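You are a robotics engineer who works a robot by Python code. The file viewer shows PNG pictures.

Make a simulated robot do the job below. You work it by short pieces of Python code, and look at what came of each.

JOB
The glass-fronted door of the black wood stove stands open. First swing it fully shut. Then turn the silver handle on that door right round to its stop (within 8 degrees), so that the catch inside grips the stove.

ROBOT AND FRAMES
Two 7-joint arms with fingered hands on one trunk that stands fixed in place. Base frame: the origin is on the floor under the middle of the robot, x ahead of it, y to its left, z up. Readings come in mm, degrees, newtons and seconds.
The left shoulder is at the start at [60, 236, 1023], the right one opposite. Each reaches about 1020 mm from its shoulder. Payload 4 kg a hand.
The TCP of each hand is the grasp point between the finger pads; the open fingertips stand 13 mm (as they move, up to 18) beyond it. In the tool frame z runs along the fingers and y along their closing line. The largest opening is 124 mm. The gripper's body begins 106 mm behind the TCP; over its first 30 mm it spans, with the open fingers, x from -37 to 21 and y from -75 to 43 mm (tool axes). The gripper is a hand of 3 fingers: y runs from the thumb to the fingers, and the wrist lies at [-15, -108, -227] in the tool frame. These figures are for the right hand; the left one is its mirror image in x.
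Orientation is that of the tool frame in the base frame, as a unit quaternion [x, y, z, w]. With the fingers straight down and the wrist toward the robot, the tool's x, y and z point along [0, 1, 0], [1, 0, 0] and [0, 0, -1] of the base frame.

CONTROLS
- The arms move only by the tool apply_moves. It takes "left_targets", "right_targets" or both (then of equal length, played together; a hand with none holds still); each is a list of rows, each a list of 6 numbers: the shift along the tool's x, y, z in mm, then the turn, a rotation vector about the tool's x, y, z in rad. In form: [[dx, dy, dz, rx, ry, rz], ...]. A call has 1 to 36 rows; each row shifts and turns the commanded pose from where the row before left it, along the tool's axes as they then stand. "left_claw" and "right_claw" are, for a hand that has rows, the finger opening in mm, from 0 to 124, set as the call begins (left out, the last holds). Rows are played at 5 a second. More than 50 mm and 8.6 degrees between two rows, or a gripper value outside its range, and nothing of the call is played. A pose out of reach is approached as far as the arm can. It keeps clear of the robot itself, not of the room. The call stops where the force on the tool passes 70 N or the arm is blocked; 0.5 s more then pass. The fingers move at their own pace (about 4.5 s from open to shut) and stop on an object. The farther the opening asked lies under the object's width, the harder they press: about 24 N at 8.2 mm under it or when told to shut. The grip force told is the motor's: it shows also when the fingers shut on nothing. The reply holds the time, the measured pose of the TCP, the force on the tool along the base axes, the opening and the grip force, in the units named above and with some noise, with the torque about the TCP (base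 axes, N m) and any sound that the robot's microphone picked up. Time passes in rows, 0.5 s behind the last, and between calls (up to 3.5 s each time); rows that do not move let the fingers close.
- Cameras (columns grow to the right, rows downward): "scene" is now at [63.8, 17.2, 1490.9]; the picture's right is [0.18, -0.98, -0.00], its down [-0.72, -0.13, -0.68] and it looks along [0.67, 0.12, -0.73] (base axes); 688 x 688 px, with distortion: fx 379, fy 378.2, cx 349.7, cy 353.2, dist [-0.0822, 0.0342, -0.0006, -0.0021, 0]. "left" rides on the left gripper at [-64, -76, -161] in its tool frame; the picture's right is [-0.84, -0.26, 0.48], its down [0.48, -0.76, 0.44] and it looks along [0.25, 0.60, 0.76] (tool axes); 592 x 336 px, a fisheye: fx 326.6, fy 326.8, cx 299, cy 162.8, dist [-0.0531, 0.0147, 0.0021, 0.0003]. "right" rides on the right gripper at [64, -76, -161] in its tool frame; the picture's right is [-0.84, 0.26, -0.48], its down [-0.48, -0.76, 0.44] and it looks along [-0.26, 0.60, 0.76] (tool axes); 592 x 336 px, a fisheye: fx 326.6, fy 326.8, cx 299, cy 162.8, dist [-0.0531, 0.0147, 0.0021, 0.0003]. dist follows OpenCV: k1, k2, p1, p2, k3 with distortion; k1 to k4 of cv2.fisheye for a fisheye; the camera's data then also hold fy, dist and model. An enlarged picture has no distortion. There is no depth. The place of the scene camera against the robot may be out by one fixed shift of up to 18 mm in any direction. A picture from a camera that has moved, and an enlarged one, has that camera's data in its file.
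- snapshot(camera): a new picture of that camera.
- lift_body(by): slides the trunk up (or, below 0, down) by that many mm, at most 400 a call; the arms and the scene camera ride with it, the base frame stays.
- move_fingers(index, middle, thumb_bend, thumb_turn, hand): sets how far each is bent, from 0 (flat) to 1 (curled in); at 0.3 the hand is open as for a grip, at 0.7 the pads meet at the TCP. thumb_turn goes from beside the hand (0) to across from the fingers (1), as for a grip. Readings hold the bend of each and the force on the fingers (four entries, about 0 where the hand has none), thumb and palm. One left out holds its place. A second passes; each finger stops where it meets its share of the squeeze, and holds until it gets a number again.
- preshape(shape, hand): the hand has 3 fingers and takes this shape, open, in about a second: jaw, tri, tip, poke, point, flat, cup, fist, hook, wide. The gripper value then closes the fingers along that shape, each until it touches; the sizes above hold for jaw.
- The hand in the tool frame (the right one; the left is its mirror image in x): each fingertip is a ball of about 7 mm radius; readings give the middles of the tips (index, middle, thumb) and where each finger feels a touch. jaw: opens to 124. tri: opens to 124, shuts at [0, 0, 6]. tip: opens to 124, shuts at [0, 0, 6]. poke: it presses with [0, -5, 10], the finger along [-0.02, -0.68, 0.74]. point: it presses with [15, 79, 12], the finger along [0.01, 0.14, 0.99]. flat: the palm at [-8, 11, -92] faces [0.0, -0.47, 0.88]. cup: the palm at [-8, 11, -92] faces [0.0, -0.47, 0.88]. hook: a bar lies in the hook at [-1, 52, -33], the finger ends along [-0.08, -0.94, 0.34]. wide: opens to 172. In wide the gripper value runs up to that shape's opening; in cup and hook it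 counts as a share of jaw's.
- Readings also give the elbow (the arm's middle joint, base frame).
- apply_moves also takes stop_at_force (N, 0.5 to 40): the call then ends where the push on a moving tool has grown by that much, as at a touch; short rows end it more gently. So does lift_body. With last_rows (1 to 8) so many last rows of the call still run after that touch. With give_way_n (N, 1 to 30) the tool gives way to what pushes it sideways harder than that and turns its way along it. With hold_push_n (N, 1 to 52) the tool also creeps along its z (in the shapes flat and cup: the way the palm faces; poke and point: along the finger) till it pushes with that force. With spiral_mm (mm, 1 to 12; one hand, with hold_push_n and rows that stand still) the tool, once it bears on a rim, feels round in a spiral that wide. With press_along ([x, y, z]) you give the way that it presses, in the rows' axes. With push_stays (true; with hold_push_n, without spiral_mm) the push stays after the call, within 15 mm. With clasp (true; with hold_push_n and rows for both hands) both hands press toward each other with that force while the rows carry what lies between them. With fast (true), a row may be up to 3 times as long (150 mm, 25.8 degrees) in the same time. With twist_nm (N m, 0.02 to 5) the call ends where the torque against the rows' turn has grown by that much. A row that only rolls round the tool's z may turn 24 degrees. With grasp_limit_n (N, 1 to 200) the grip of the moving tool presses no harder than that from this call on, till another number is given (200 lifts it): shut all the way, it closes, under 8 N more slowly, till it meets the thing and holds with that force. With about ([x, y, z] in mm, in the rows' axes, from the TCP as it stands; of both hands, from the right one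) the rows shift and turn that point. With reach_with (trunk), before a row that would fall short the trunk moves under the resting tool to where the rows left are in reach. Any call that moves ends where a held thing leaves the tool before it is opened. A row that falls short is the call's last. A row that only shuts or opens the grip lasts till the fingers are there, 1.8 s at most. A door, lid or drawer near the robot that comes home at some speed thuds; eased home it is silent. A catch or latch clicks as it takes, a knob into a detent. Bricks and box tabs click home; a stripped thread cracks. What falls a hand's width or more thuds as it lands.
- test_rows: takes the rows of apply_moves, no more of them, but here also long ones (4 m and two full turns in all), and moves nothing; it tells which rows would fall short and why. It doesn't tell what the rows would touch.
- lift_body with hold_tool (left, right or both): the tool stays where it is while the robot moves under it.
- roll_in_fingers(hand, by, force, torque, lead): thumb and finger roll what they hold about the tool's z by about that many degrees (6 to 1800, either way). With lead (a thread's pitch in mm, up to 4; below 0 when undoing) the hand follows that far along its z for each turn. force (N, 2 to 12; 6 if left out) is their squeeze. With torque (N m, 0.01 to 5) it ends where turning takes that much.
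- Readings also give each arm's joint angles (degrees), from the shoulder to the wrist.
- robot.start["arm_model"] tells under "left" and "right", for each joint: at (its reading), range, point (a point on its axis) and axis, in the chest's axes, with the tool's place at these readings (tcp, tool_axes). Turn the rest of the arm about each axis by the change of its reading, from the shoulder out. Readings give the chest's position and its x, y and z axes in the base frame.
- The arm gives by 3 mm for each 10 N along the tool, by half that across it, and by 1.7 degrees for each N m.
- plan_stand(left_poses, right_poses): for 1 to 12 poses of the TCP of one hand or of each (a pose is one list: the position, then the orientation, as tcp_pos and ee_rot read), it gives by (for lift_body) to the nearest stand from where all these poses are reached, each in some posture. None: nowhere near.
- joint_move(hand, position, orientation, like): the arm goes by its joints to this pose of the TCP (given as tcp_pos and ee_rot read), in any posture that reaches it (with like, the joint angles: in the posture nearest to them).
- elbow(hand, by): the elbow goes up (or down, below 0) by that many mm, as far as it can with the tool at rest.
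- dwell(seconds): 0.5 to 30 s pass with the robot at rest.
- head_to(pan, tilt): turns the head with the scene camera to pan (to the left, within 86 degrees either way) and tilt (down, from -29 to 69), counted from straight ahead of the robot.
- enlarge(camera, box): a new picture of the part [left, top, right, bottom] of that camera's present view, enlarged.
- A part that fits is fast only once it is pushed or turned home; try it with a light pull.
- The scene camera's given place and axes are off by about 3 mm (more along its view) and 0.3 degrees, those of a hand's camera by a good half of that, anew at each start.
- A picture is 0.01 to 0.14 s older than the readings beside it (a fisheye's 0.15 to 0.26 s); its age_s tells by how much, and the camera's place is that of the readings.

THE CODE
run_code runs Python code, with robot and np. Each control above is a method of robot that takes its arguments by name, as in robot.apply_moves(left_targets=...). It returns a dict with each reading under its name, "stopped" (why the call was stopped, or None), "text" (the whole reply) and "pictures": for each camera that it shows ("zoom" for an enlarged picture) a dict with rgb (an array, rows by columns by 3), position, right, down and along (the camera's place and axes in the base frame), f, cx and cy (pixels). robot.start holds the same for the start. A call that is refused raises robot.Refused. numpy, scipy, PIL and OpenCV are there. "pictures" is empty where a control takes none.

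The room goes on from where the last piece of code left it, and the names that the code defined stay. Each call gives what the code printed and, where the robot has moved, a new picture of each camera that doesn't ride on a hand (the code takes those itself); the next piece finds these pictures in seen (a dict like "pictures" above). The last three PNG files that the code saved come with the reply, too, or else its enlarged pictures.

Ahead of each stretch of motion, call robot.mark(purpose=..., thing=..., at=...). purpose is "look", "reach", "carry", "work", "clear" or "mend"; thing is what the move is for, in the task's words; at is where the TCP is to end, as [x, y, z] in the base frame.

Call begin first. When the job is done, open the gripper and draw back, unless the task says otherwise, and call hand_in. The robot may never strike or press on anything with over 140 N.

Request:
begin()

```text
The code runs in /workdir/runs/start0.
clock: 0.0
left_tcp_pos: [623.6, 362.8, 913.6]
left_ee_rot: [0.707, 0.708, -0.001, -0.001]
left_ft_force: [-0.3, -0.4, -0.4]
left_torque: [0.02, -0.04, 0.03]
left_grip_width: 123.8
left_gripper_force: 0.1
left_shape: jaw
left_bend: [0.3, 0.3, 0.3, 0.98]
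left_finger forces: [0.0, 0.0, 0.0, 0.0, 0.0, 0.1]
left_fingertips: [[-8.5, 68.8, 4.9], [9.2, 69.2, 4.9], [0.3, -68.3, 2.5]]
left_joint angles: [-11.5, 18.5, -27.3, 113.2, -1.1, 9.6, -17.2]
left_elbow: [221.2, 348.5, 1371.7]
right_tcp_pos: [690.2, -280.4, 889.5]
right_ee_rot: [0.706, 0.708, -0.001, -0.001]
right_ft_force: [1.0, 0.8, -0.6]
right_torque: [0.01, -0.02, 0.02]
right_grip_width: 124.0
right_gripper_force: 0.1
right_shape: jaw
right_bend: [0.3, 0.3, 0.3, 0.98]
right_finger forces: [0.0, 0.0, 0.0, 0.0, 0.1, 0.1]
right_fingertips: [[7.8, 69.2, 5.2], [-8.9, 69.5, 4.8], [0.2, -68.2, 2.1]]
right_joint angles: [-22.2, 31.8, -32.3, 104.6, 3.9, 8.8, -10.6]
right_elbow: [286.5, -279.2, 1346.8]
trunk travel left (down, up): [-386.0, 204.0]
chest position: [1.0, 1.2, 1022.2]
chest axes: [[1.0, 0.0, -0.0021], [0.0, 1.0, -0.0003], [0.0021, 0.0003, 1.0]]
head pan, tilt: [10.5, 46.7]
at 0 s; pictures: scene
```

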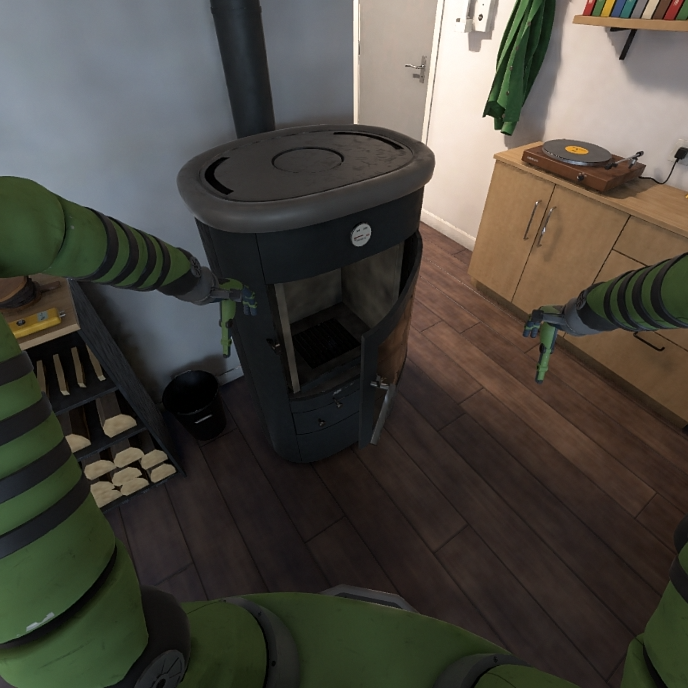

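```python
from PIL import Image
import json
print(robot.start.keys())
print(robot.start['arm_model'])
p=robot.start['pictures']['scene']
print({k:v for k,v in p.items() if k!='rgb'})
z=robot.enlarge(camera='scene',box=[250,220,450,470])
print(z['text'])
Z1=z['pictures']['zoom']; print({k:v for k,v in Z1.items() if k!='rgb'},Z1['rgb'].shape)
Image.fromarray(Z1['rgb']).save('z1.png')
l=robot.snapshot(camera='left'); r=robot.snapshot(camera='right')
L0=l['pictures']['left'];R0=r['pictures']['right']
Image.fromarray(L0['rgb']).save('l0.png');Image.fromarray(R0['rgb']).save('r0.png')
print({k:v for k,v in L0.items() if k!='rgb'})
print({k:v for k,v in R0.items() if k!='rgb'})
```

```text
dict_keys(['stopped', 'text', 'clock', 'left_tcp_pos', 'left_ee_rot', 'left_ft_force', 'left_torque', 'left_grip_width', 'left_gripper_force', 'left_shape', 'left_bend', 'left_finger forces', 'left_fingertips', 'left_joint angles', 'left_elbow', 'right_tcp_pos', 'right_ee_rot', 'right_ft_force', 'right_torque', 'right_grip_width', 'right_gripper_force', 'right_shape', 'right_bend', 'right_finger forces', 'right_fingertips', 'right_joint angles', 'right_elbow', 'trunk travel left (down, up)', 'chest position', 'chest axes', 'head pan, tilt', 'pictures', 'arm_model'])
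{'left': {'at': [-11.51, 18.53, -27.26, 113.16, -1.11, 9.56, -17.17], 'range': [[-129.0, 129.0], [-84.0, 118.0], [-147.0, 147.0], [2.0, 147.0], [-164.0, 164.0], [-115.0, 115.0], [-172.0, 172.0]], 'point': [[58.2, 176.4, -161.2], [57.8, 235.3, 0.5], [94.7, 267.0, 109.4], [216.9, 347.4, 349.4], [328.1, 365.3, 294.8], [510.6, 377.7, 120.6], [552.9, 377.7, 64.8]], 'axis': [[-0.002, 0.3427, 0.9395], [0.2003, 0.9206, -0.3353], [-0.3095, -0.2653, -0.9132], [-0.2478, 0.9496, -0.1919], [-0.7224, -0.0491, 0.6898], [-0.2352, 0.9555, -0.1783], [-0.6044, -0.0001, 0.7967]], 'slides': [False, False, False, False, False, False, False], 'tcp': [618.9, 362.7, -105.8], 'tool_axes': [[0.0001, 1.0, 0.0002], [1.0, -0.0001, 0.0032], [0.0032, 0.0002, -1.0]]}, 'right': {'at': [-22.2, 31.79, -32.28, 104.62, 3.89, 8.83, -10.64], 'range': [[-129.0, 129.0], [-84.0, 118.0], [-147.0, 147.0], [2.0, 147.0], [-164.0, 164.0], [-115.0, 115.0], [-172.0, 172.0]], 'point': [[58.2, -176.8, -161.3], [57.8, -235.8, 0.4], [115.8, -248.3, 103.9], [285.1, -279.7, 326.0], [397.4, -287.6, 271.3], [578.7, -294.7, 95.5], [621.0, -294.7, 39.8]], 'axis': [[0.002, 0.3431, -0.9393], [-0.3786, 0.8696, 0.3169], [0.4859, -0.1047, 0.8677], [0.1006, 0.9929, 0.0634], [0.7175, -0.0283, -0.696], [0.1472, 0.9828, 0.1118], [0.6044, 0.0001, -0.7967]], 'slides': [False, False, False, False, False, False, False], 'tcp': [687.0, -279.6, -130.8], 'tool_axes': [[0.0001, 1.0, 0.0002], [1.0, -0.0001, 0.0033], [0.0033, 0.0002, -1.0]]}}
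{'position': array([  63.8,   17.2, 1490.9]), 'right': array([ 1.815e-01, -9.834e-01, -1.000e-04]), 'down': array([-0.7176, -0.1324, -0.6838]), 'along': array([ 0.6724,  0.1242, -0.7297]), 'f': 379.0, 'cx': 349.7, 'cy': 353.2, 'fy': 378.2, 'dist': array([-0.0822,  0.0342, -0.0006, -0.0021,  0.    ]), 'model': 'radial', 'age_s': 0.027}
2.70 times; it has an f, cx and cy of its own
{'position': array([  63.8,   17.2, 1490.9]), 'right': array([ 1.815e-01, -9.834e-01, -1.000e-04]), 'down': array([-0.7176, -0.1324, -0.6838]), 'along': array([ 0.6724,  0.1242, -0.7297]), 'f': 1024.9, 'cx': 342.2, 'cy': 366.5, 'age_s': 0.027} (688, 688, 3)
{'position': array([ 546.4,  299.7, 1075.5]), 'right': array([-0.2576, -0.8376, -0.4817]), 'down': array([-0.7595,  0.4839, -0.4349]), 'along': array([ 0.5974,  0.2538, -0.7608]), 'f': 326.6, 'cx': 299.0, 'cy': 162.8, 'fy': 326.8, 'dist': array([-0.0531,  0.0147,  0.0021,  0.0003]), 'model': 'fisheye', 'age_s': 0.16}
{'position': array([ 615.4, -214.3, 1050.9]), 'right': array([ 0.2571, -0.8369,  0.4833]), 'down': array([-0.7605, -0.4837, -0.4332]), 'along': array([ 0.5963, -0.2562, -0.7608]), 'f': 326.6, 'cx': 299.0, 'cy': 162.8, 'fy': 326.8, 'dist': array([-0.0531,  0.0147,  0.0021,  0.0003]), 'model': 'fisheye', 'age_s': 0.182}
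at 0 s; pictures: z1.png, l0.png, r0.png
```

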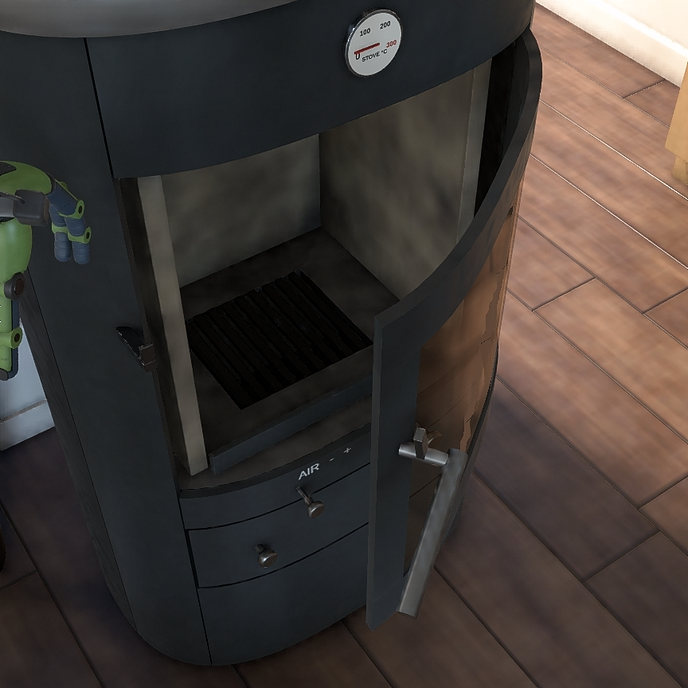

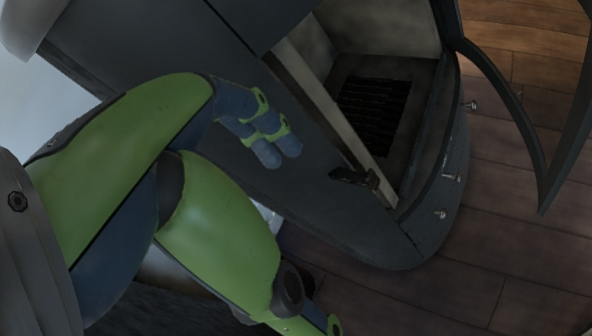

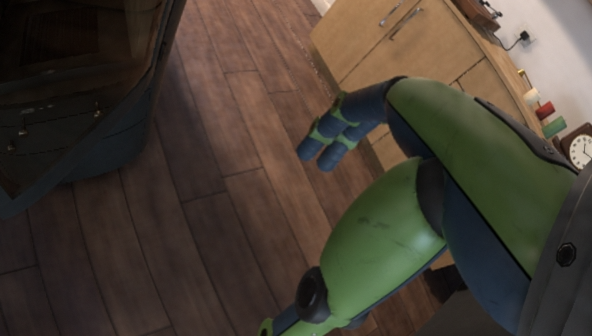

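```python
def sv(pic,name,g=1.0):
    a=pic['rgb'].astype(float)/255
    Image.fromarray((np.clip(a**g,0,1)*255).astype(np.uint8)).save(name)
def zoom(cam,box,name,g=0.6):
    z=robot.enlarge(camera=cam,box=box)['pictures']['zoom']; sv(z,name,g); print(name,z['rgb'].shape,z['f'],z['cx'],z['cy']); return z
Z2=zoom('scene',[335,350,435,450],'z2.png')
Z3=zoom('scene',[240,290,340,390],'z3.png')
ZL=zoom('left',[300,120,440,230],'zl.png')
```

```text
z2.png (688, 688, 3) 2574.1 101.1 21.6
z3.png (688, 688, 3) 2582.9 753.2 434.8
zl.png (592, 592, 3) 1256.0 -4.1 243.3
at 0 s; pictures: z2.png, z3.png, zl.png
```

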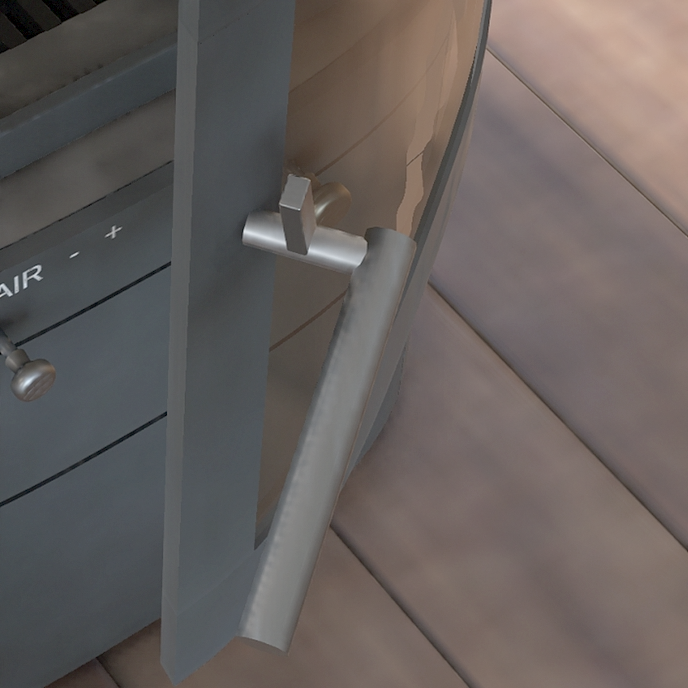

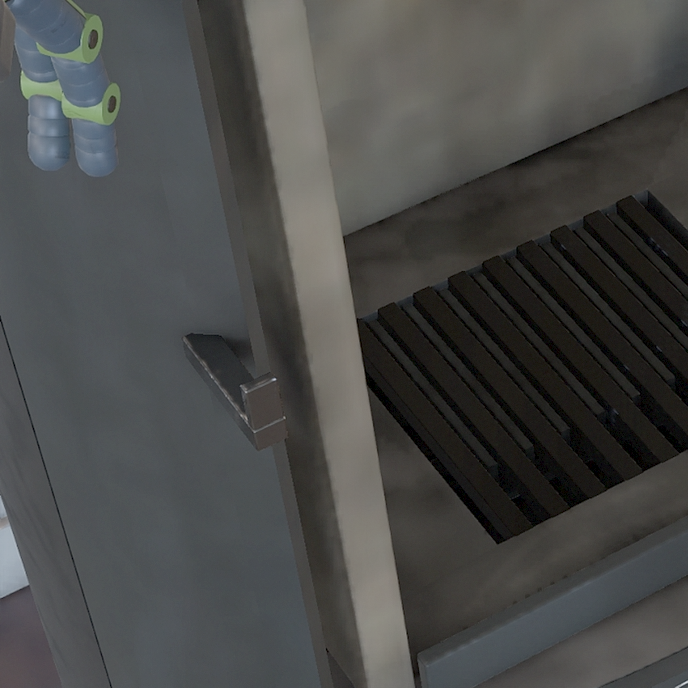

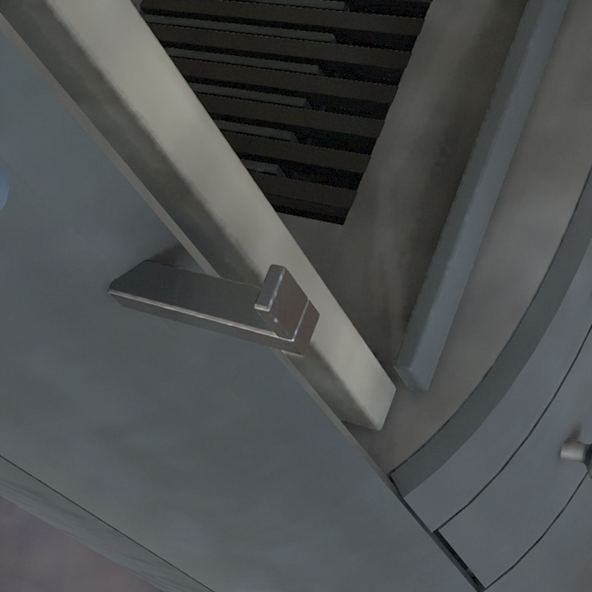

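```python
import cv2
from scipy.spatial.transform import Rotation as Rot
S0=robot.start['pictures']['scene']
def Kmat(p): return np.array([[p['f'],0,p['cx']],[0,p.get('fy',p['f']),p['cy']],[0,0,1.]])
def Rc(p):
    R=np.array([p['right'],p['down'],p['along']],float); u,s,vt=np.linalg.svd(R); return u@vt
def ray(p,uv):
    uv=np.array(uv,float).reshape(1,1,2)
    m=p.get('model')
    if m=='fisheye': n=cv2.fisheye.undistortPoints(uv,Kmat(p),np.array(p['dist'],float)).ravel()
    elif m=='radial': n=cv2.undistortPoints(uv,Kmat(p),np.array(p['dist'],float)).ravel()
    else: n=(uv.ravel()-[p['cx'],p['cy']])/p['f']
    d=Rc(p).T@np.array([n[0],n[1],1]); return np.array(p['position'],float),d/np.linalg.norm(d)
def proj(p,X):
    X=np.atleast_2d(np.array(X,float)); c=(X-p['position'])@Rc(p).T
    m=p.get('model')
    if m=='fisheye': return cv2.fisheye.projectPoints(c.reshape(-1,1,3),np.zeros(3),np.zeros(3),Kmat(p),np.array(p['dist'],float))[0].reshape(-1,2)
    if m=='radial': return cv2.projectPoints(c.reshape(-1,1,3),np.zeros(3),np.zeros(3),Kmat(p),np.array(p['dist'],float))[0].reshape(-1,2)
    return c[:,:2]/c[:,2:]*p['f']+[p['cx'],p['cy']]
def tri(*obs):
    A=np.zeros((3,3));b=np.zeros(3);rs=[ray(p,uv) for p,uv in obs]
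    for o,d in rs:
        M=np.eye(3)-np.outer(d,d);A+=M;b+=M@o
    X=np.linalg.solve(A,b)
    return X.round(1),[round(float(np.linalg.norm(np.cross(X-o,d))),1) for o,d in rs]
def onz(p,uv,z):
    o,d=ray(p,uv); return o+d*(z-o[2])/d[2]
print('keeper lip top',tri((Z3,(260,381)),(ZL,(270,286))))
print('keeper root L',tri((Z3,(184,337)),(ZL,(109,290))))
ZL2=zoom('left',[420,0,592,230],'zl2.png',0.5)
ZR=zoom('right',[0,0,220,230],'zr.png',0.45)
Z4=zoom('scene',[340,210,450,350],'z4.png',0.5)
```

```text
keeper lip top (array([720.6, 331.3, 773.8]), [2.6, 2.6])
keeper root L (array([760.1, 379.3, 750.8]), [2.9, 2.9])
zl2.png (592, 592, 3) 495.9 -194.8 435.9
zr.png (592, 592, 3) 420.5 696.8 417.9
z4.png (688, 688, 3) 1826.6 120.8 703.3
at 0 s; pictures: zl2.png, zr.png, z4.png
```

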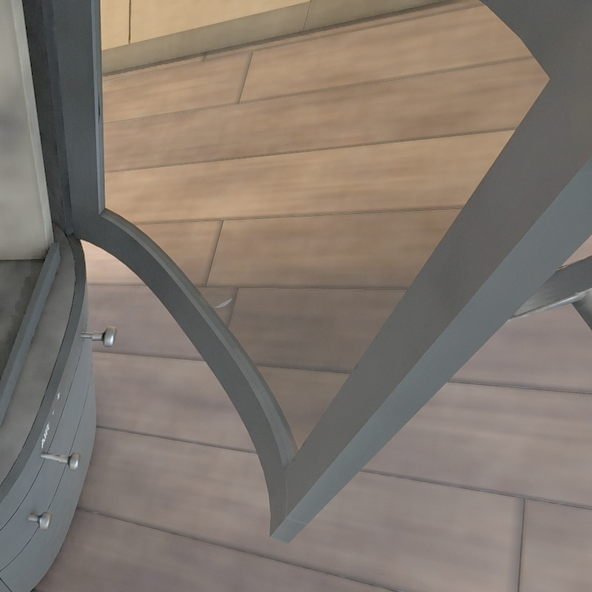

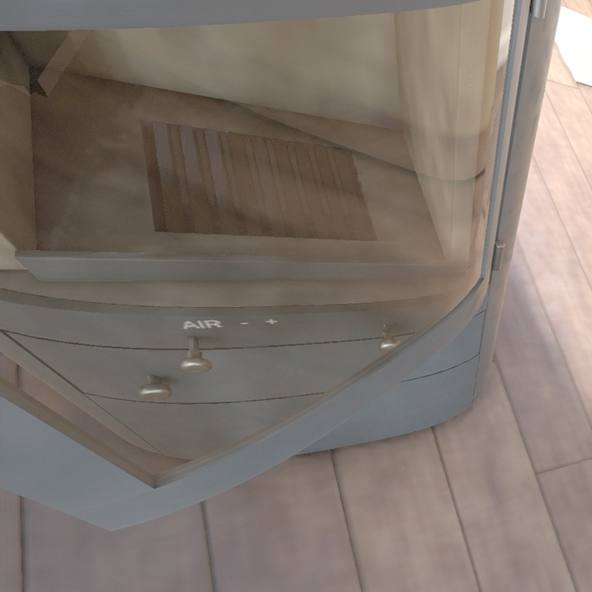

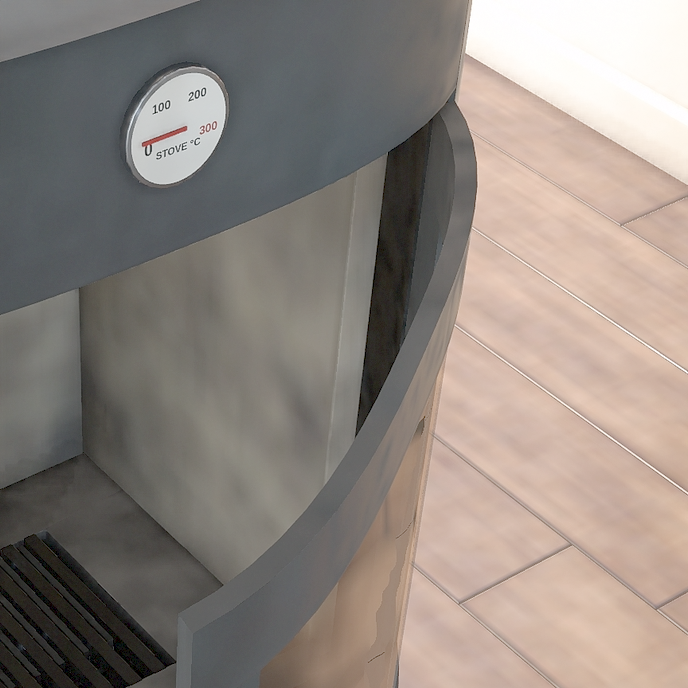

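```python
ZR2=zoom('right',[0,70,120,230],'zr2.png',0.45)
ZL3=zoom('left',[410,85,560,235],'zl3.png',0.5)
Z5=zoom('scene',[280,345,400,465],'z5.png',0.5)
```

```text
zr2.png (592, 592, 3) 700.0 1027.4 342.7
zl3.png (592, 592, 3) 782.2 -278.7 305.8
z5.png (688, 688, 3) 2149.0 399.0 46.4
at 0 s; pictures: zr2.png, zl3.png, z5.png
```

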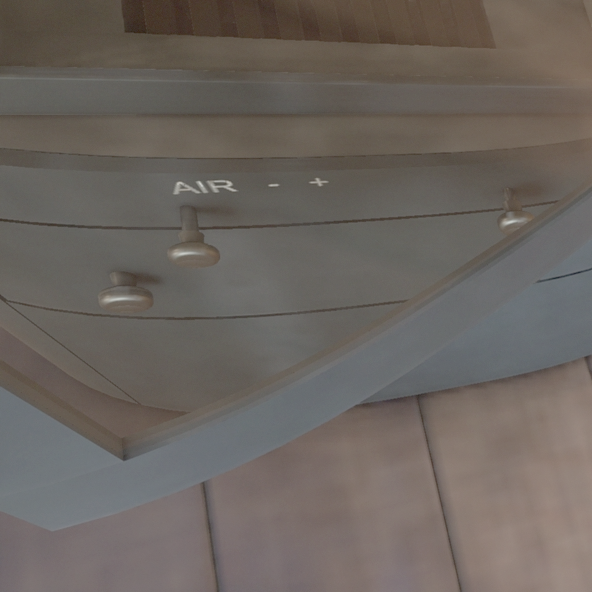

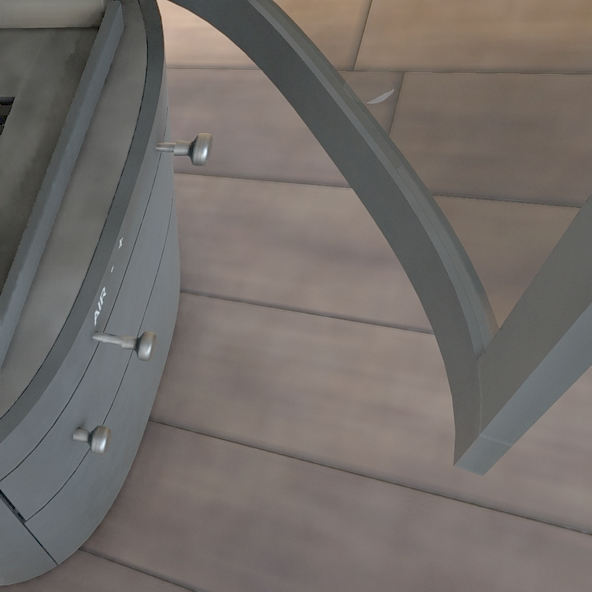

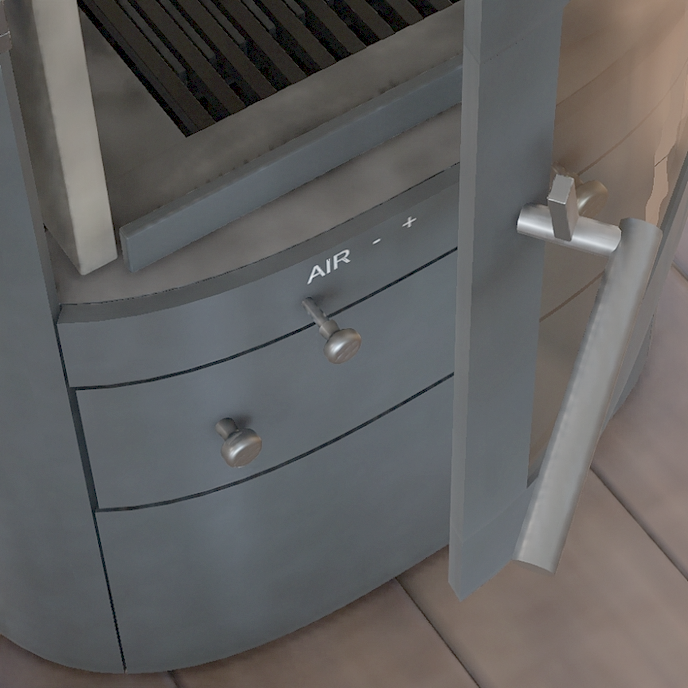

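```python
ZR3=zoom('right',[110,0,220,110],'zr3.png',0.45)
ZL4=zoom('left',[520,90,592,230],'zl4.png',0.5)
Z6=zoom('scene',[170,100,450,380],'z6.png',0.5)
```

```text
zr3.png (592, 592, 3) 1169.5 884.4 774.2
zl4.png (592, 592, 3) 901.4 -698.7 308.3
z6.png (688, 688, 3) 895.4 440.6 623.2
at 0 s; pictures: zr3.png, zl4.png, z6.png
```

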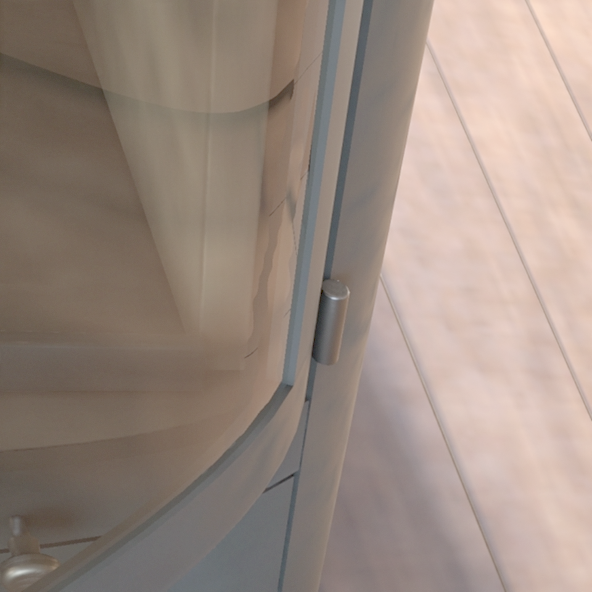

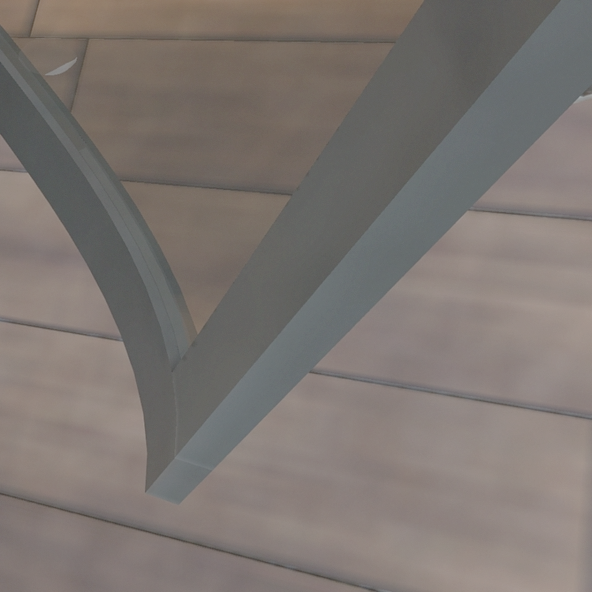

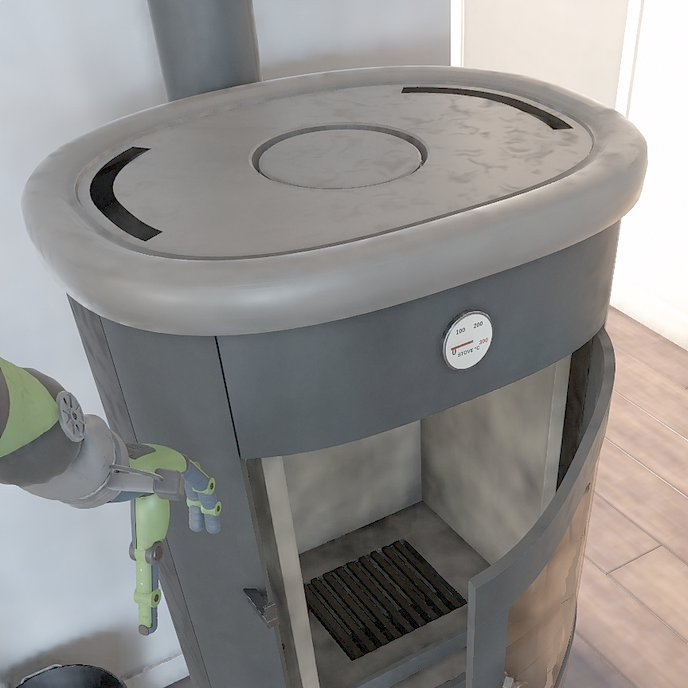

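```python
feats={
'knob1':[(Z5,(241,448)),(ZL3,(100,439)),(ZR2,(126,300))],
'knob2':[(Z5,(343,346)),(ZL3,(146,346)),(ZR2,(193,255))],
'knob3':[(Z2,(332,203)),(ZL3,(202,149)),(ZR2,(517,222))],
'plus':[(Z5,(409,223)),(ZL3,(121,243)),(ZR2,(318,182))],
'minus':[(Z5,(376,241)),(ZL3,(113,269)),(ZR2,(274,185))],
'doorBL_out':[(Z5,(460,599)),(ZL3,(481,475)),(ZR2,(52,531))],
'doorBL_in':[(Z5,(448,582)),(ZL3,(454,465))],
'grateFL':[(Z5,(187,137)),(ZL,(343,224)),(ZR2,(125,32))],
'sillL':[(Z5,(58,322)),(ZL,(404,497))],
'sillL2':[(Z5,(72,388)),(ZL,(435,531))],
'sillL3':[(Z5,(96,511)),(ZL,(482,588)),(ZR2,(3,300))],
'keeproot':[(Z3,(184,337)),(ZL,(109,290))],
'keepfrontbot':[(Z3,(257,450)),(ZL,(303,355))],
'glassBL':[(Z2,(255,550)),(ZR2,(125,459))],
}
for k,o in feats.items():
    print(k,tri(*o), tri(*o[1:]) if len(o)==3 else '')
# fingertips for scene calibration
def pose(r,h): return np.array(r[h+'_tcp_pos'],float),Rot.from_quat(r[h+'_ee_rot'])
for h in ('left','right'):
    P,R=pose(robot.start,h)
    T=P+R.apply(robot.start[h+'_fingertips']); print(h,T,proj(S0,T),proj(Z3,T))
```

```text
knob1 (array([788.3, 251.6, 310. ]), [2.5, 4.2, 2.7]) (array([788.3, 249.8, 312.5]), [3.2, 3.2])
knob2 (array([810.3, 188.4, 408.1]), [1.8, 3.3, 1.9]) (array([810.4, 187.4, 409.9]), [2.4, 2.4])
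knob3 (array([949. ,  54.7, 412.2]), [0.6, 1.6, 1.3]) (array([949. ,  55.1, 412.5]), [1.4, 1.4])
plus (array([888.9, 161.4, 437.5]), [2.2, 3.0, 1.5]) (array([888.9, 160.2, 439. ]), [2.1, 2.1])
minus (array([872. , 178.6, 435.9]), [2.4, 2.9, 1.6]) (array([872. , 177.2, 437.3]), [1.9, 1.9])
doorBL_out (array([629.9,  86.9, 453.3]), [1.9, 2.7, 1.7]) (array([630.2,  85.9, 454.6]), [2.0, 2.0])
doorBL_in (array([640.8,  94.7, 451.9]), [3.0, 3.0]) 
grateFL (array([922.3, 311.5, 449.1]), [2.1, 3.5, 2.4]) (array([922. , 309.9, 450.6]), [2.8, 2.8])
sillL (array([769.7, 351.3, 447.5]), [2.6, 2.6]) 
sillL2 (array([770.7, 350.7, 377.4]), [2.9, 2.9]) 
sillL3 (array([769. , 350.4, 236.1]), [2.6, 5.1, 2.9]) (array([769. , 348. , 240.4]), [3.7, 3.7])
keeproot (array([760.1, 379.3, 750.8]), [2.9, 2.9]) 
keepfrontbot (array([715.3, 335.5, 739.1]), [2.9, 2.9]) 
glassBL (array([666.6,  60.2, 512.4]), [0.1, 0.1]) 
left [[692.39781893 354.39724227 908.50551545]
 [692.77279933 372.09778996 908.50442007]
 [555.29284997 363.00345784 911.29308431]] [[257.42149967 311.92506391]
 [250.40276427 310.96340559]
 [231.0423808  352.16528593]] [[121.82562025 151.73378668]
 [ 73.3531171  144.94916889]
 [-60.19758192 427.84200985]]
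right [[ 759.36267128 -272.40429608  884.10429608]
 [ 759.71104209 -289.10337901  884.50337901]
 [ 621.99403942 -280.3929363   887.5929363 ]] [[524.37907732 333.67892334]
 [531.56901066 334.37099746]
 [537.21052013 377.56295268]] [[1967.43293415  299.30945466]
 [2019.20649617  303.97574648]
 [2060.33952522  605.21835437]]
at 0 s; pictures: none, as the robot has not moved
```

```python
Z7=zoom('scene',[490,295,590,395],'z7.png',0.7)
Z8=zoom('scene',[190,270,290,370],'z8.png',0.6)
for h,Z in (('left',Z8),('right',Z7)):
    P,R=pose(robot.start,h)
    T=P+R.apply(robot.start[h+'_fingertips']); print(h,proj(Z,T))
ZR4=zoom('right',[140,0,220,40],'zr4.png',0.45)
```

```text
z7.png (688, 688, 3) 2444.9 -917.6 398.0
z8.png (688, 688, 3) 2550.1 1090.0 571.1
left [[466.64338309 291.62841744]
 [418.78642763 284.92995686]
 [286.93167616 564.2303687 ]]
right [[231.75851202 269.74848646]
 [280.76589976 274.16546617]
 [319.70126029 559.31318851]]
zr4.png (592, 592, 3) 1732.1 1046.0 1184.2
at 0 s; pictures: z7.png, z8.png, zr4.png
```

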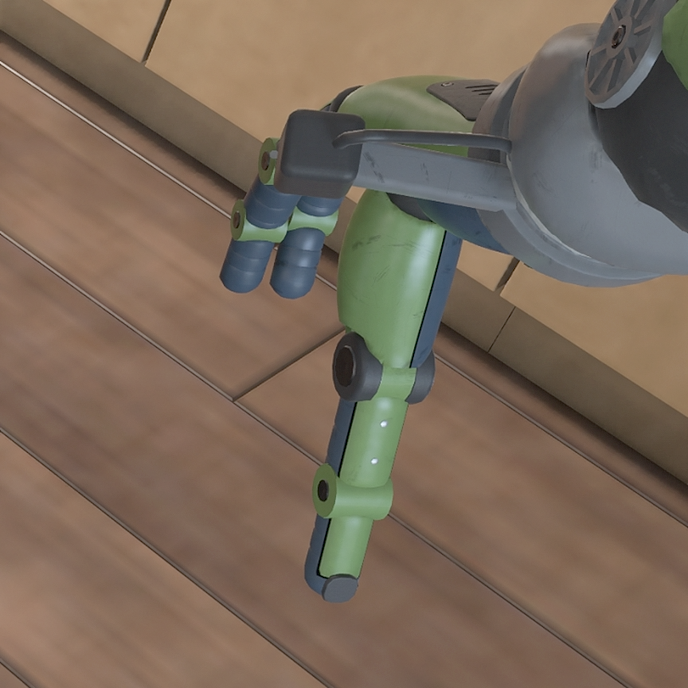

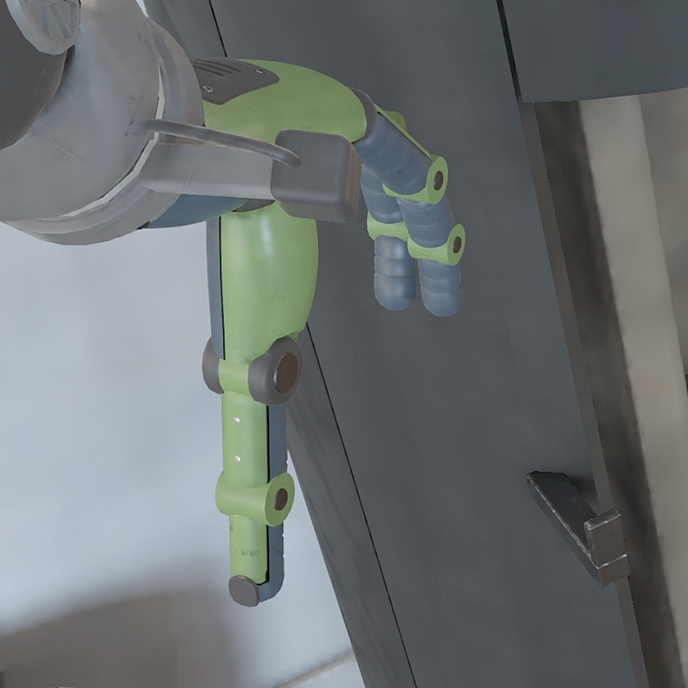

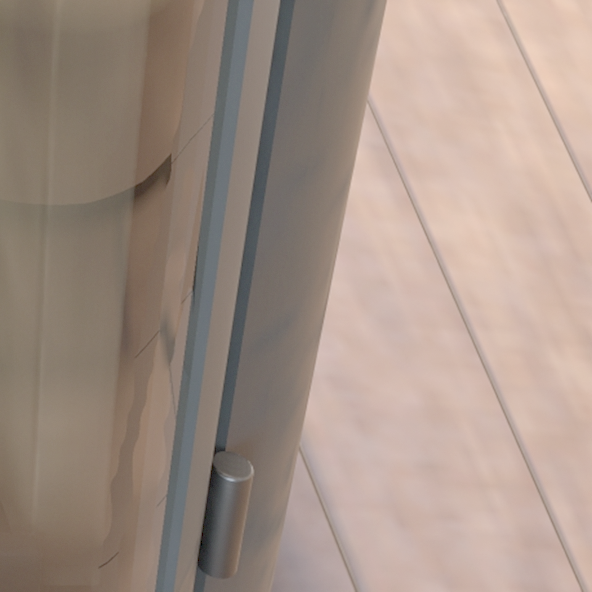

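```python
from scipy.optimize import least_squares
def camid(p):
    for i,q in enumerate((S0,L0,R0)):
        if np.linalg.norm(np.array(p['position'])-q['position'])<15: return i
def corr(p,c):
    q=dict(p); R=Rot.from_rotvec(np.radians(c[3:])); q['position']=np.array(p['position'])+c[:3]
    for k in('right','down','along'): q[k]=R.apply(p[k])
    return q
known=[]
for h,Z,px in (('left',Z8,[(442,297),(395,291)]),('right',Z7,[(240,275),(290,280)])):
    P,R=pose(robot.start,h); T=P+R.apply(robot.start[h+'_fingertips'])
    for t,u in zip(T,px): known.append((Z,t,u))
print([ (camid(p),p['position']) for p in (ZL,ZL3,ZR2,ZR3,Z5)])
names=list(feats)
x0=np.r_[np.zeros(18),np.concatenate([tri(*feats[k])[0] for k in names])]
def res(x):
    C=x[:18].reshape(3,6);X=x[18:].reshape(-1,3);r=[]
    for k,Xk in zip(names,X):
        for p,uv in feats[k]:
            r+=list((proj(corr(p,C[camid(p)]),Xk)[0]-uv)/p['f']/0.0012)
    for p,t,u in known: r+=list((proj(corr(p,C[0]),t)[0]-u)/p['f']/0.0012)
    r+=list(C[0]/[10,10,10,.3,.3,.3])+list(C[1]/[2,2,2,.2,.2,.2])+list(C[2]/[2,2,2,.2,.2,.2])
    return np.array(r)
s=least_squares(res,x0);C=s.x[:18].reshape(3,6);print(C.round(2),np.sqrt(np.mean(s.fun**2)))
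F=dict(zip(names,s.x[18:].reshape(-1,3)))
for k in F:print(k,F[k].round(1))
cs=lambda p:corr(p,C[0]); cl=lambda p:corr(p,C[1]); cr=lambda p:corr(p,C[2])
zb=F['doorBL_out'][2]
def onvert(p,uv,xy):
    o,d=ray(p,uv); t=np.dot(np.array(xy[:2])-o[:2],d[:2])/np.dot(d[:2],d[:2]); return o+t*d
top=onvert(cs(Z4),(193,632),F['doorBL_out']);print('door top',top)
zt=top[2]
print('outer top curve');
for uv in [(193,632),(268,586),(322,531),(378,449),(422,352),(452,285),(471,226),(477,175),(470,135),(455,100)]: print(onz(cs(Z4),uv,zt).round(1))
print('inner');
for uv in [(178,614),(222,585),(300,515),(355,437),(405,335),(440,250),(454,180),(441,113)]: print(onz(cs(Z4),uv,zt).round(1))
print('body top edge')
for uv in [(113,178),(160,175),(240,158),(320,133),(400,101),(470,69),(510,45),(528,27)]: print(onz(cs(Z1),uv,zt+3).round(1))
for z in (500,520,540,560,580): print(z,onz(cr(ZR3),(336,290),z).round(1),onz(cr(ZR3),(325,354),z-50).round(1))
```

```text
[(1, array([ 546.4,  299.7, 1075.5])), (1, array([ 546.4,  299.7, 1075.5])), (2, array([ 615.4, -214.3, 1050.9])), (2, array([ 615.4, -214.3, 1050.9])), (0, array([  63.8,   17.2, 1490.9]))]
[[13.32 -3.01 -8.26  0.07  0.04  0.02]
 [ 0.68 -0.98  0.93 -0.1   0.08  0.1 ]
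 [ 0.81  0.61 -0.09  0.12 -0.17 -0.26]] 0.3880843436016532
knob1 [789.7 248.6 316.7]
knob2 [811.8 186.2 413.3]
knob3 [950.1  54.1 415.6]
plus [890.3 159.2 441.7]
minus [873.5 176.2 440.1]
doorBL_out [632.1  85.3 459.3]
doorBL_in [641.9  93.2 460.7]
grateFL [923.9 308.7 452.6]
sillL [768.5 346.8 456. ]
sillL2 [769.  345.9 388.1]
sillL3 [770.6 346.4 244.9]
keeproot [765.7 377.3 746.7]
keepfrontbot [718.4 332.3 738.5]
glassBL [669.6  58.2 520. ]
door top [632.02409641  86.07516137 930.59245848]
outer top curve
[632.   86.1 930.6]
[666.4  58.1 930.6]
[707.   38.6 930.6]
[770.3  18.7 930.6]
[851.4   3.6 930.6]
[913.4  -7.8 930.6]
[972.  -14.6 930.6]
[1025.4  -15.2  930.6]
[1068.8   -8.9  930.6]
[1108.     2.1  930.6]
inner
[641.8  94.2 930.6]
[663.4  78.1 930.6]
[716.2  49.7 930.6]
[777.3  30.3 930.6]
[864.4  13.1 930.6]
[9.453e+02 6.000e-01 9.306e+02]
[1017.7   -2.7  930.6]
[1091.2    9.3  930.6]
body top edge
[770.9 350.  933.6]
[782.7 310.3 933.6]
[820.3 246.7 933.6]
[872.1 183.1 933.6]
[938.9 117.4 933.6]
[1009.3   56.5  933.6]
[1063.5   20.2  933.6]
[1104.2    4.   933.6]
500 [1159.8   15.2  500. ] [1157.2   14.2  450. ]
520 [1140.     6.9  520. ] [1139.2    6.7  470. ]
540 [1120.3   -1.4  540. ] [ 1.1211e+03 -9.0000e-01  4.9000e+02]
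560 [1100.6   -9.7  560. ] [1103.1   -8.5  510. ]
580 [1080.8  -18.   580. ] [1085.1  -16.1  530. ]
at 0 s; pictures: none, as the robot has not moved
```

```python
def onplane(p,uv,P0,n):
    o,d=ray(p,uv); return o+d*np.dot(np.array(P0)-o,n)/np.dot(d,n)
A=np.array([632,86,0.]);B=np.array([667.5,58,0.]);t=(B-A)/np.linalg.norm(B-A);n=np.array([t[1],-t[0],0]);print(n)
sb=onplane(cs(Z2),(250,229),A,n);print('spindle base',sb)
for z in (sb[2],755,765):
    a=onz(cs(Z2),(250,229),z);b=onz(cs(Z2),(358,255),z);c=onz(cs(Z2),(386,262),z)
    print(z,a,b,c,np.degrees(np.arctan2(*(b-a)[1::-1])),np.linalg.norm(c-a))
    print('  lever bottom',onvert(cs(Z2),(265,636),c),'top',onvert(cs(Z2),(391,238),c))
    ax=(b-a)/np.linalg.norm(b-a)
    print('  lever bottom in the plane',onplane(cs(Z2),(265,636),c,ax))
    tg=onz(cs(Z2),(300,241),z);print('  tongue',tg,onvert(cs(Z2),(294,192),tg))
    print('  in left',proj(cl(ZL2),[a,b,c,c-[0,0,100],c-[0,0,200]]),proj(cl(L0),[a,b,c,c-[0,0,100],c-[0,0,200]]))
    print('  in right',proj(cr(R0),[a,b,c,c-[0,0,100],c-[0,0,200]]))
Z9=zoom('scene',[360,365,410,415],'z9.png',0.8)
Z10=zoom('scene',[350,400,400,450],'z10.png',0.8)
ZL5=zoom('left',[552,100,592,170],'zl5.png',0.5)
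```

```text
[-0.61928567 -0.78516576  0.        ]
spindle base [655.18111486  67.71630377 755.84443578]
755.8444357837407 [655.18111486  67.71630377 755.84443578] [650.4423703   28.17111187 755.84443578] [649.11158595  18.01944302 755.84443578] -96.83323435907482 50.06612776696246
  lever bottom [647.21957024  49.00470164 488.07581548] top [649.11523861  17.35955997 769.71061526]
  lever bottom in the plane [477.18231083  38.62192029 784.71421261]
  tongue [652.99354935  49.32366574 755.84443578] [652.75228236  52.91071814 782.97492712]
  in left [[439.35777729 328.58268357]
 [545.56864161 290.50136735]
 [575.00195266 280.18985224]
 [462.59415082 387.97008869]
 [394.53003131 453.23216814]] [[583.68761657 114.59335302]
 [604.76102608 102.71579751]
 [609.86148958  99.88260984]
 [590.5438963  141.53082666]
 [574.73486331 170.91431511]]
  in right [[-53.96758091 128.4405818 ]
 [-38.44835153 149.46648114]
 [-34.077564   155.27841262]
 [ -4.91437867 192.05154801]
 [ 16.39706071 215.95798532]]
755 [655.85273929  67.77848974 755.        ] [651.10848899  28.18735199 755.        ] [649.77615845  18.02388835 755.        ] -96.8332343590748 50.12429744194011
  lever bottom [647.88194449  49.0451474  486.92027089] top [649.77981535  17.3632386  768.88228999]
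  lever bottom in the plane [477.64712613  38.65030274 783.90331937]
  tongue [653.66263213  49.3644821  755.        ] [653.42108483  52.95570214 782.16201308]
  in left [[437.03977104 328.81032637]
 [542.7829117  290.86413771]
 [572.0799553  280.59156596]
 [460.76362774 387.91299052]
 [393.24244223 453.01098626]] [[583.15216104 114.60994003]
 [604.23662096 102.74252634]
 [609.34033626  99.91142585]
 [590.1356531  141.47593014]
 [574.40926656 170.81882593]]
  in right [[-53.35138267 128.36246066]
 [-37.81263033 149.35500933]
 [-33.43727329 155.15705628]
 [ -4.45049849 191.87547991]
 [ 16.74842895 215.76866302]]
765 [647.89921055  67.0420694  765.        ] [643.2201605   27.99503286 765.        ] [641.90614019  17.97124576 765.        ] -96.83323435907477 49.435438962732086
  lever bottom [640.03795843  48.56617948 500.60449199] top [641.90974684  17.31967532 778.69150561]
  lever bottom in the plane [472.14267805  38.31419123 793.50610091]
  tongue [645.73920205  48.88112556 765.        ] [645.50097433  52.42299145 791.78872539]
  in left [[465.8113406  325.98477727]
 [577.42548386 286.35282513]
 [608.4364137  275.59331082]
 [483.25949849 388.61468775]
 [408.94906496 455.70906777]] [[589.63067278 114.4140654 ]
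 [610.57474646 102.42429689]
 [615.63778421  99.56800831]
 [595.05441717 142.14163865]
 [578.3229152  171.97022518]]
  in right [[-60.81100799 129.31786039]
 [-45.51268712 150.71575921]
 [-41.19395046 156.637957  ]
 [-10.04616489 194.00783463]
 [ 12.52290974 218.05206929]]
z9.png (688, 688, 3) 5170.2 -139.7 -161.5
z10.png (688, 688, 3) 5135.0 -2.4 -636.6
zl5.png (592, 592, 3) 1716.4 -1754.7 519.0
at 0 s; pictures: z9.png, z10.png, zl5.png
```

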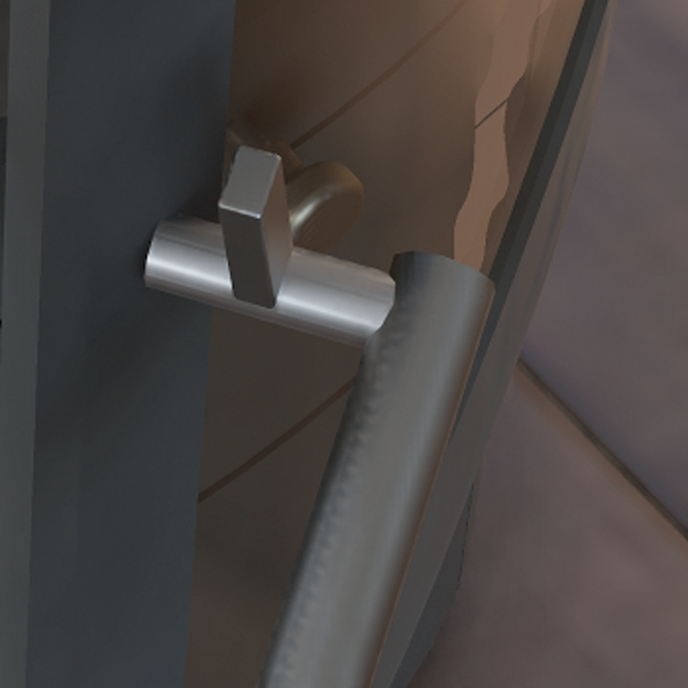

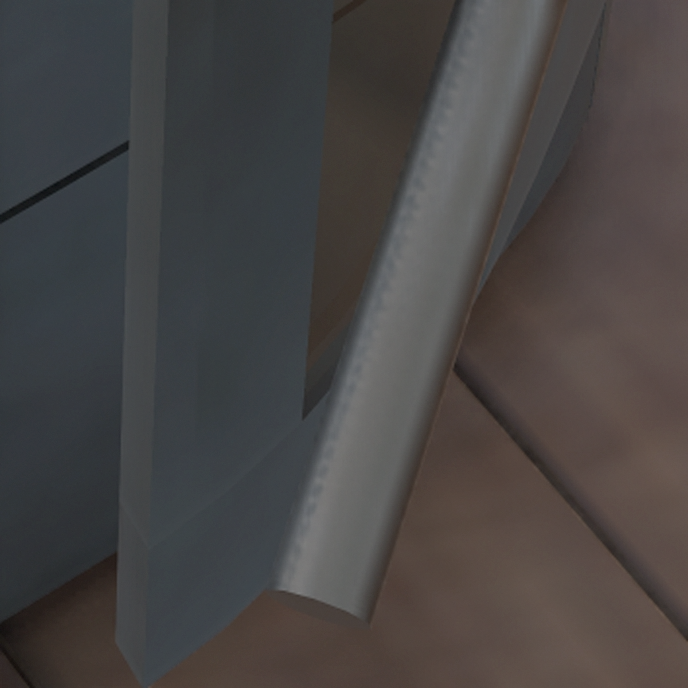

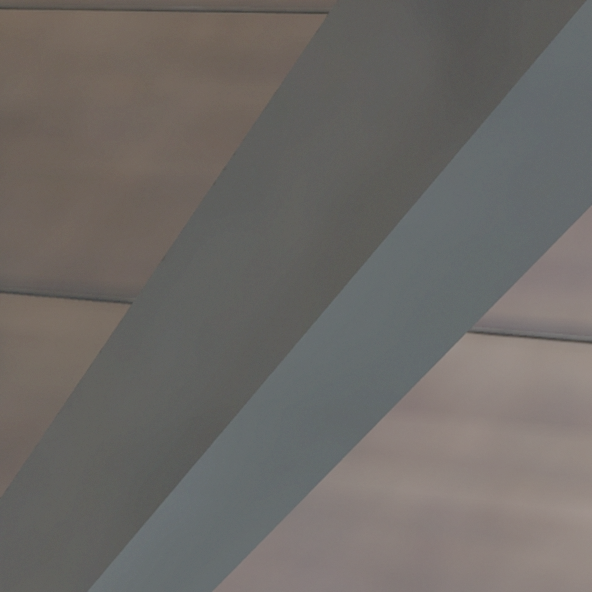

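```python
H=np.array([1112,-4,0.]); c0=np.array([649,18,756.]); az0=-100.4
def Rz(a): return Rot.from_euler('z',a,degrees=True)
def hpose(door,a,r=100,back=0,H=H,c0=c0,az0=az0):
    # door: degrees closed from the start; a: lever degrees under level
    Q=Rz(-door); n=Q.apply([np.cos(np.radians(az0)),np.sin(np.radians(az0)),0]); c=H+Q.apply(c0-H)
    left=np.cross(n,[0,0,1.]); d=left*np.cos(np.radians(a))-np.array([0,0,1.])*np.sin(np.radians(a))
    z=-n; x=-d; y=np.cross(z,x)
    return c+r*d+back*n, Rot.from_matrix(np.c_[x,y,z])
def rows_from(P0,poses):
    P,R=P0; out=[]
    for p,r in poses:
        out.append([float(v) for v in np.r_[R.inv().apply(p-P),(R.inv()*r).as_rotvec()]]); P,R=p,r
    return out
P0=pose(robot.start,'right')
seq=[hpose(0,20,back=90),hpose(0,20),hpose(12,20),hpose(24,20),hpose(35.1,20),hpose(35.1,45),hpose(35.1,70),hpose(35.1,90),hpose(35.1,105),hpose(35.1,90,back=100)]
for p,r in seq: print(p.round(0),r.as_matrix().T.round(2).tolist())
t=robot.test_rows(right_targets=rows_from(P0,seq)); print(t['text'])
print(robot.plan_stand(right_poses=[list(map(float,np.r_[p,r.as_quat()])) for p,r in seq]))
```

```text
[540. -54. 722.] [[0.92, -0.17, 0.34], [0.34, -0.06, -0.94], [0.18, 0.98, 0.0]]
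[557.  35. 722.] [[0.92, -0.17, 0.34], [0.34, -0.06, -0.94], [0.18, 0.98, 0.0]]
[577. 150. 722.] [[0.87, -0.36, 0.34], [0.32, -0.13, -0.94], [0.38, 0.92, -0.0]]
[620. 258. 722.] [[0.78, -0.53, 0.34], [0.28, -0.19, -0.94], [0.56, 0.83, 0.0]]
[680. 347. 722.] [[0.66, -0.67, 0.34], [0.24, -0.24, -0.94], [0.71, 0.7, -0.0]]
[696. 331. 685.] [[0.5, -0.5, 0.71], [0.5, -0.5, -0.71], [0.71, 0.7, -0.0]]
[722. 305. 662.] [[0.24, -0.24, 0.94], [0.66, -0.67, -0.34], [0.71, 0.7, -0.0]]
[746. 280. 656.] [[0.0, -0.0, 1.0], [0.7, -0.71, -0.0], [0.71, 0.7, 0.0]]
[764. 262. 659.] [[-0.18, 0.18, 0.97], [0.68, -0.69, 0.26], [0.71, 0.7, -0.0]]
[675. 210. 656.] [[0.0, -0.0, 1.0], [0.7, -0.71, -0.0], [0.71, 0.7, 0.0]]
every row is in reach
right fingertips at the last pose, as now bent (base frame): [[728.0, 165.0, 664.0], [728.0, 165.0, 647.0], [630.0, 262.0, 656.0]]
{'stopped': None, 'text': 'by: -300.0', 'by': -300.0, 'pictures': {}}
at 0 s; pictures: scene
```

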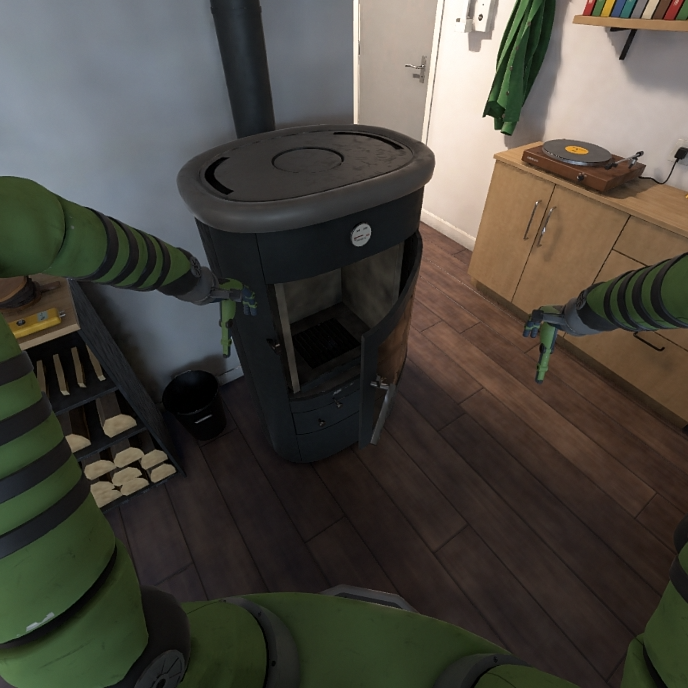

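```python
from scipy.spatial.transform import Slerp
def ease(n,ramp=0.25):
    t=(np.arange(n)+0.5)/n; v=np.minimum(1,np.minimum(t,1-t)/ramp); return np.cumsum(v)/v.sum()
pre=hpose(0,20,back=65); ctl=hpose(0,20,back=175)[0]
sl=Slerp([0,1],Rot.concatenate([P0[1],pre[1]]))
path=[((1-s)**2*P0[0]+2*s*(1-s)*ctl+s*s*pre[0],sl(min(1,s))) for s in ease(18,0.2)]
rows=rows_from(P0,path); a=np.array(rows); print(np.linalg.norm(a[:,:3],axis=1).max(),np.degrees(np.linalg.norm(a[:,3:],axis=1)).max())
t=robot.test_rows(right_targets=rows+rows_from(pre,seq[1:9]+[hpose(35.1,120)])); print(t['text'])
def show(r,h='right'):
    print('stopped',r['stopped']); print('\n'.join(l for l in r['text'].split('\n') if not l.startswith('left_') and not l.startswith('chest axes') and not l.startswith('head')))
if 'every row is in reach' in robot.test_rows(right_targets=rows+rows_from(pre,seq[1:9]))['text']:
    robot.mark(purpose='reach',thing='silver handle on the stove door',at=[float(v) for v in hpose(0,20)[0]])
    r1=robot.apply_moves(right_targets=rows,right_claw=64); show(r1); cmd=pre
    R1=robot.snapshot(camera='right')['pictures']['right']; sv(R1,'r1.png',0.6)
    print(proj(R1,[hpose(0,20,r=rr)[0] for rr in (0,100,139)]))
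```

```text
33.39408576168231 7.936716988394896
every row is in reach
right fingertips at the last pose, as now bent (base frame): [[825.0, 209.0, 712.0], [831.0, 203.0, 697.0], [743.0, 289.0, 636.0]]
stopped None
clock: 4.8
right_tcp_pos: [544.7, -28.0, 721.1]
right_ee_rot: [0.705, 0.058, 0.187, -0.682]
right_ft_force: [-0.9, -0.2, 0.2]
right_torque: [0.0, -0.01, 0.01]
right_grip_width: 63.1
right_gripper_force: 0.1
right_shape: jaw
right_bend: [0.49, 0.5, 0.5, 1.0]
right_finger forces: [0.1, 0.0, 0.1, 0.0, 0.0, 0.0]
right_fingertips: [[7.9, 39.0, 4.5], [-9.3, 39.0, 5.2], [0.0, -39.4, 6.5]]
right_joint angles: [54.0, 75.4, 46.6, 122.0, 38.5, -10.7, 10.3]
right_elbow: [313.8, -544.4, 990.8]
right joints allow a turn about the tool's z of: [180.0, -70.0]
trunk travel left (down, up): [-386.0, 204.0]
chest position: [0.9, 0.7, 1022.2]
[[132.15793074 196.00807744]
 [251.71040125 259.38303813]
 [295.69083575 278.87322118]]
at 5 s; pictures: scene, r1.png
```

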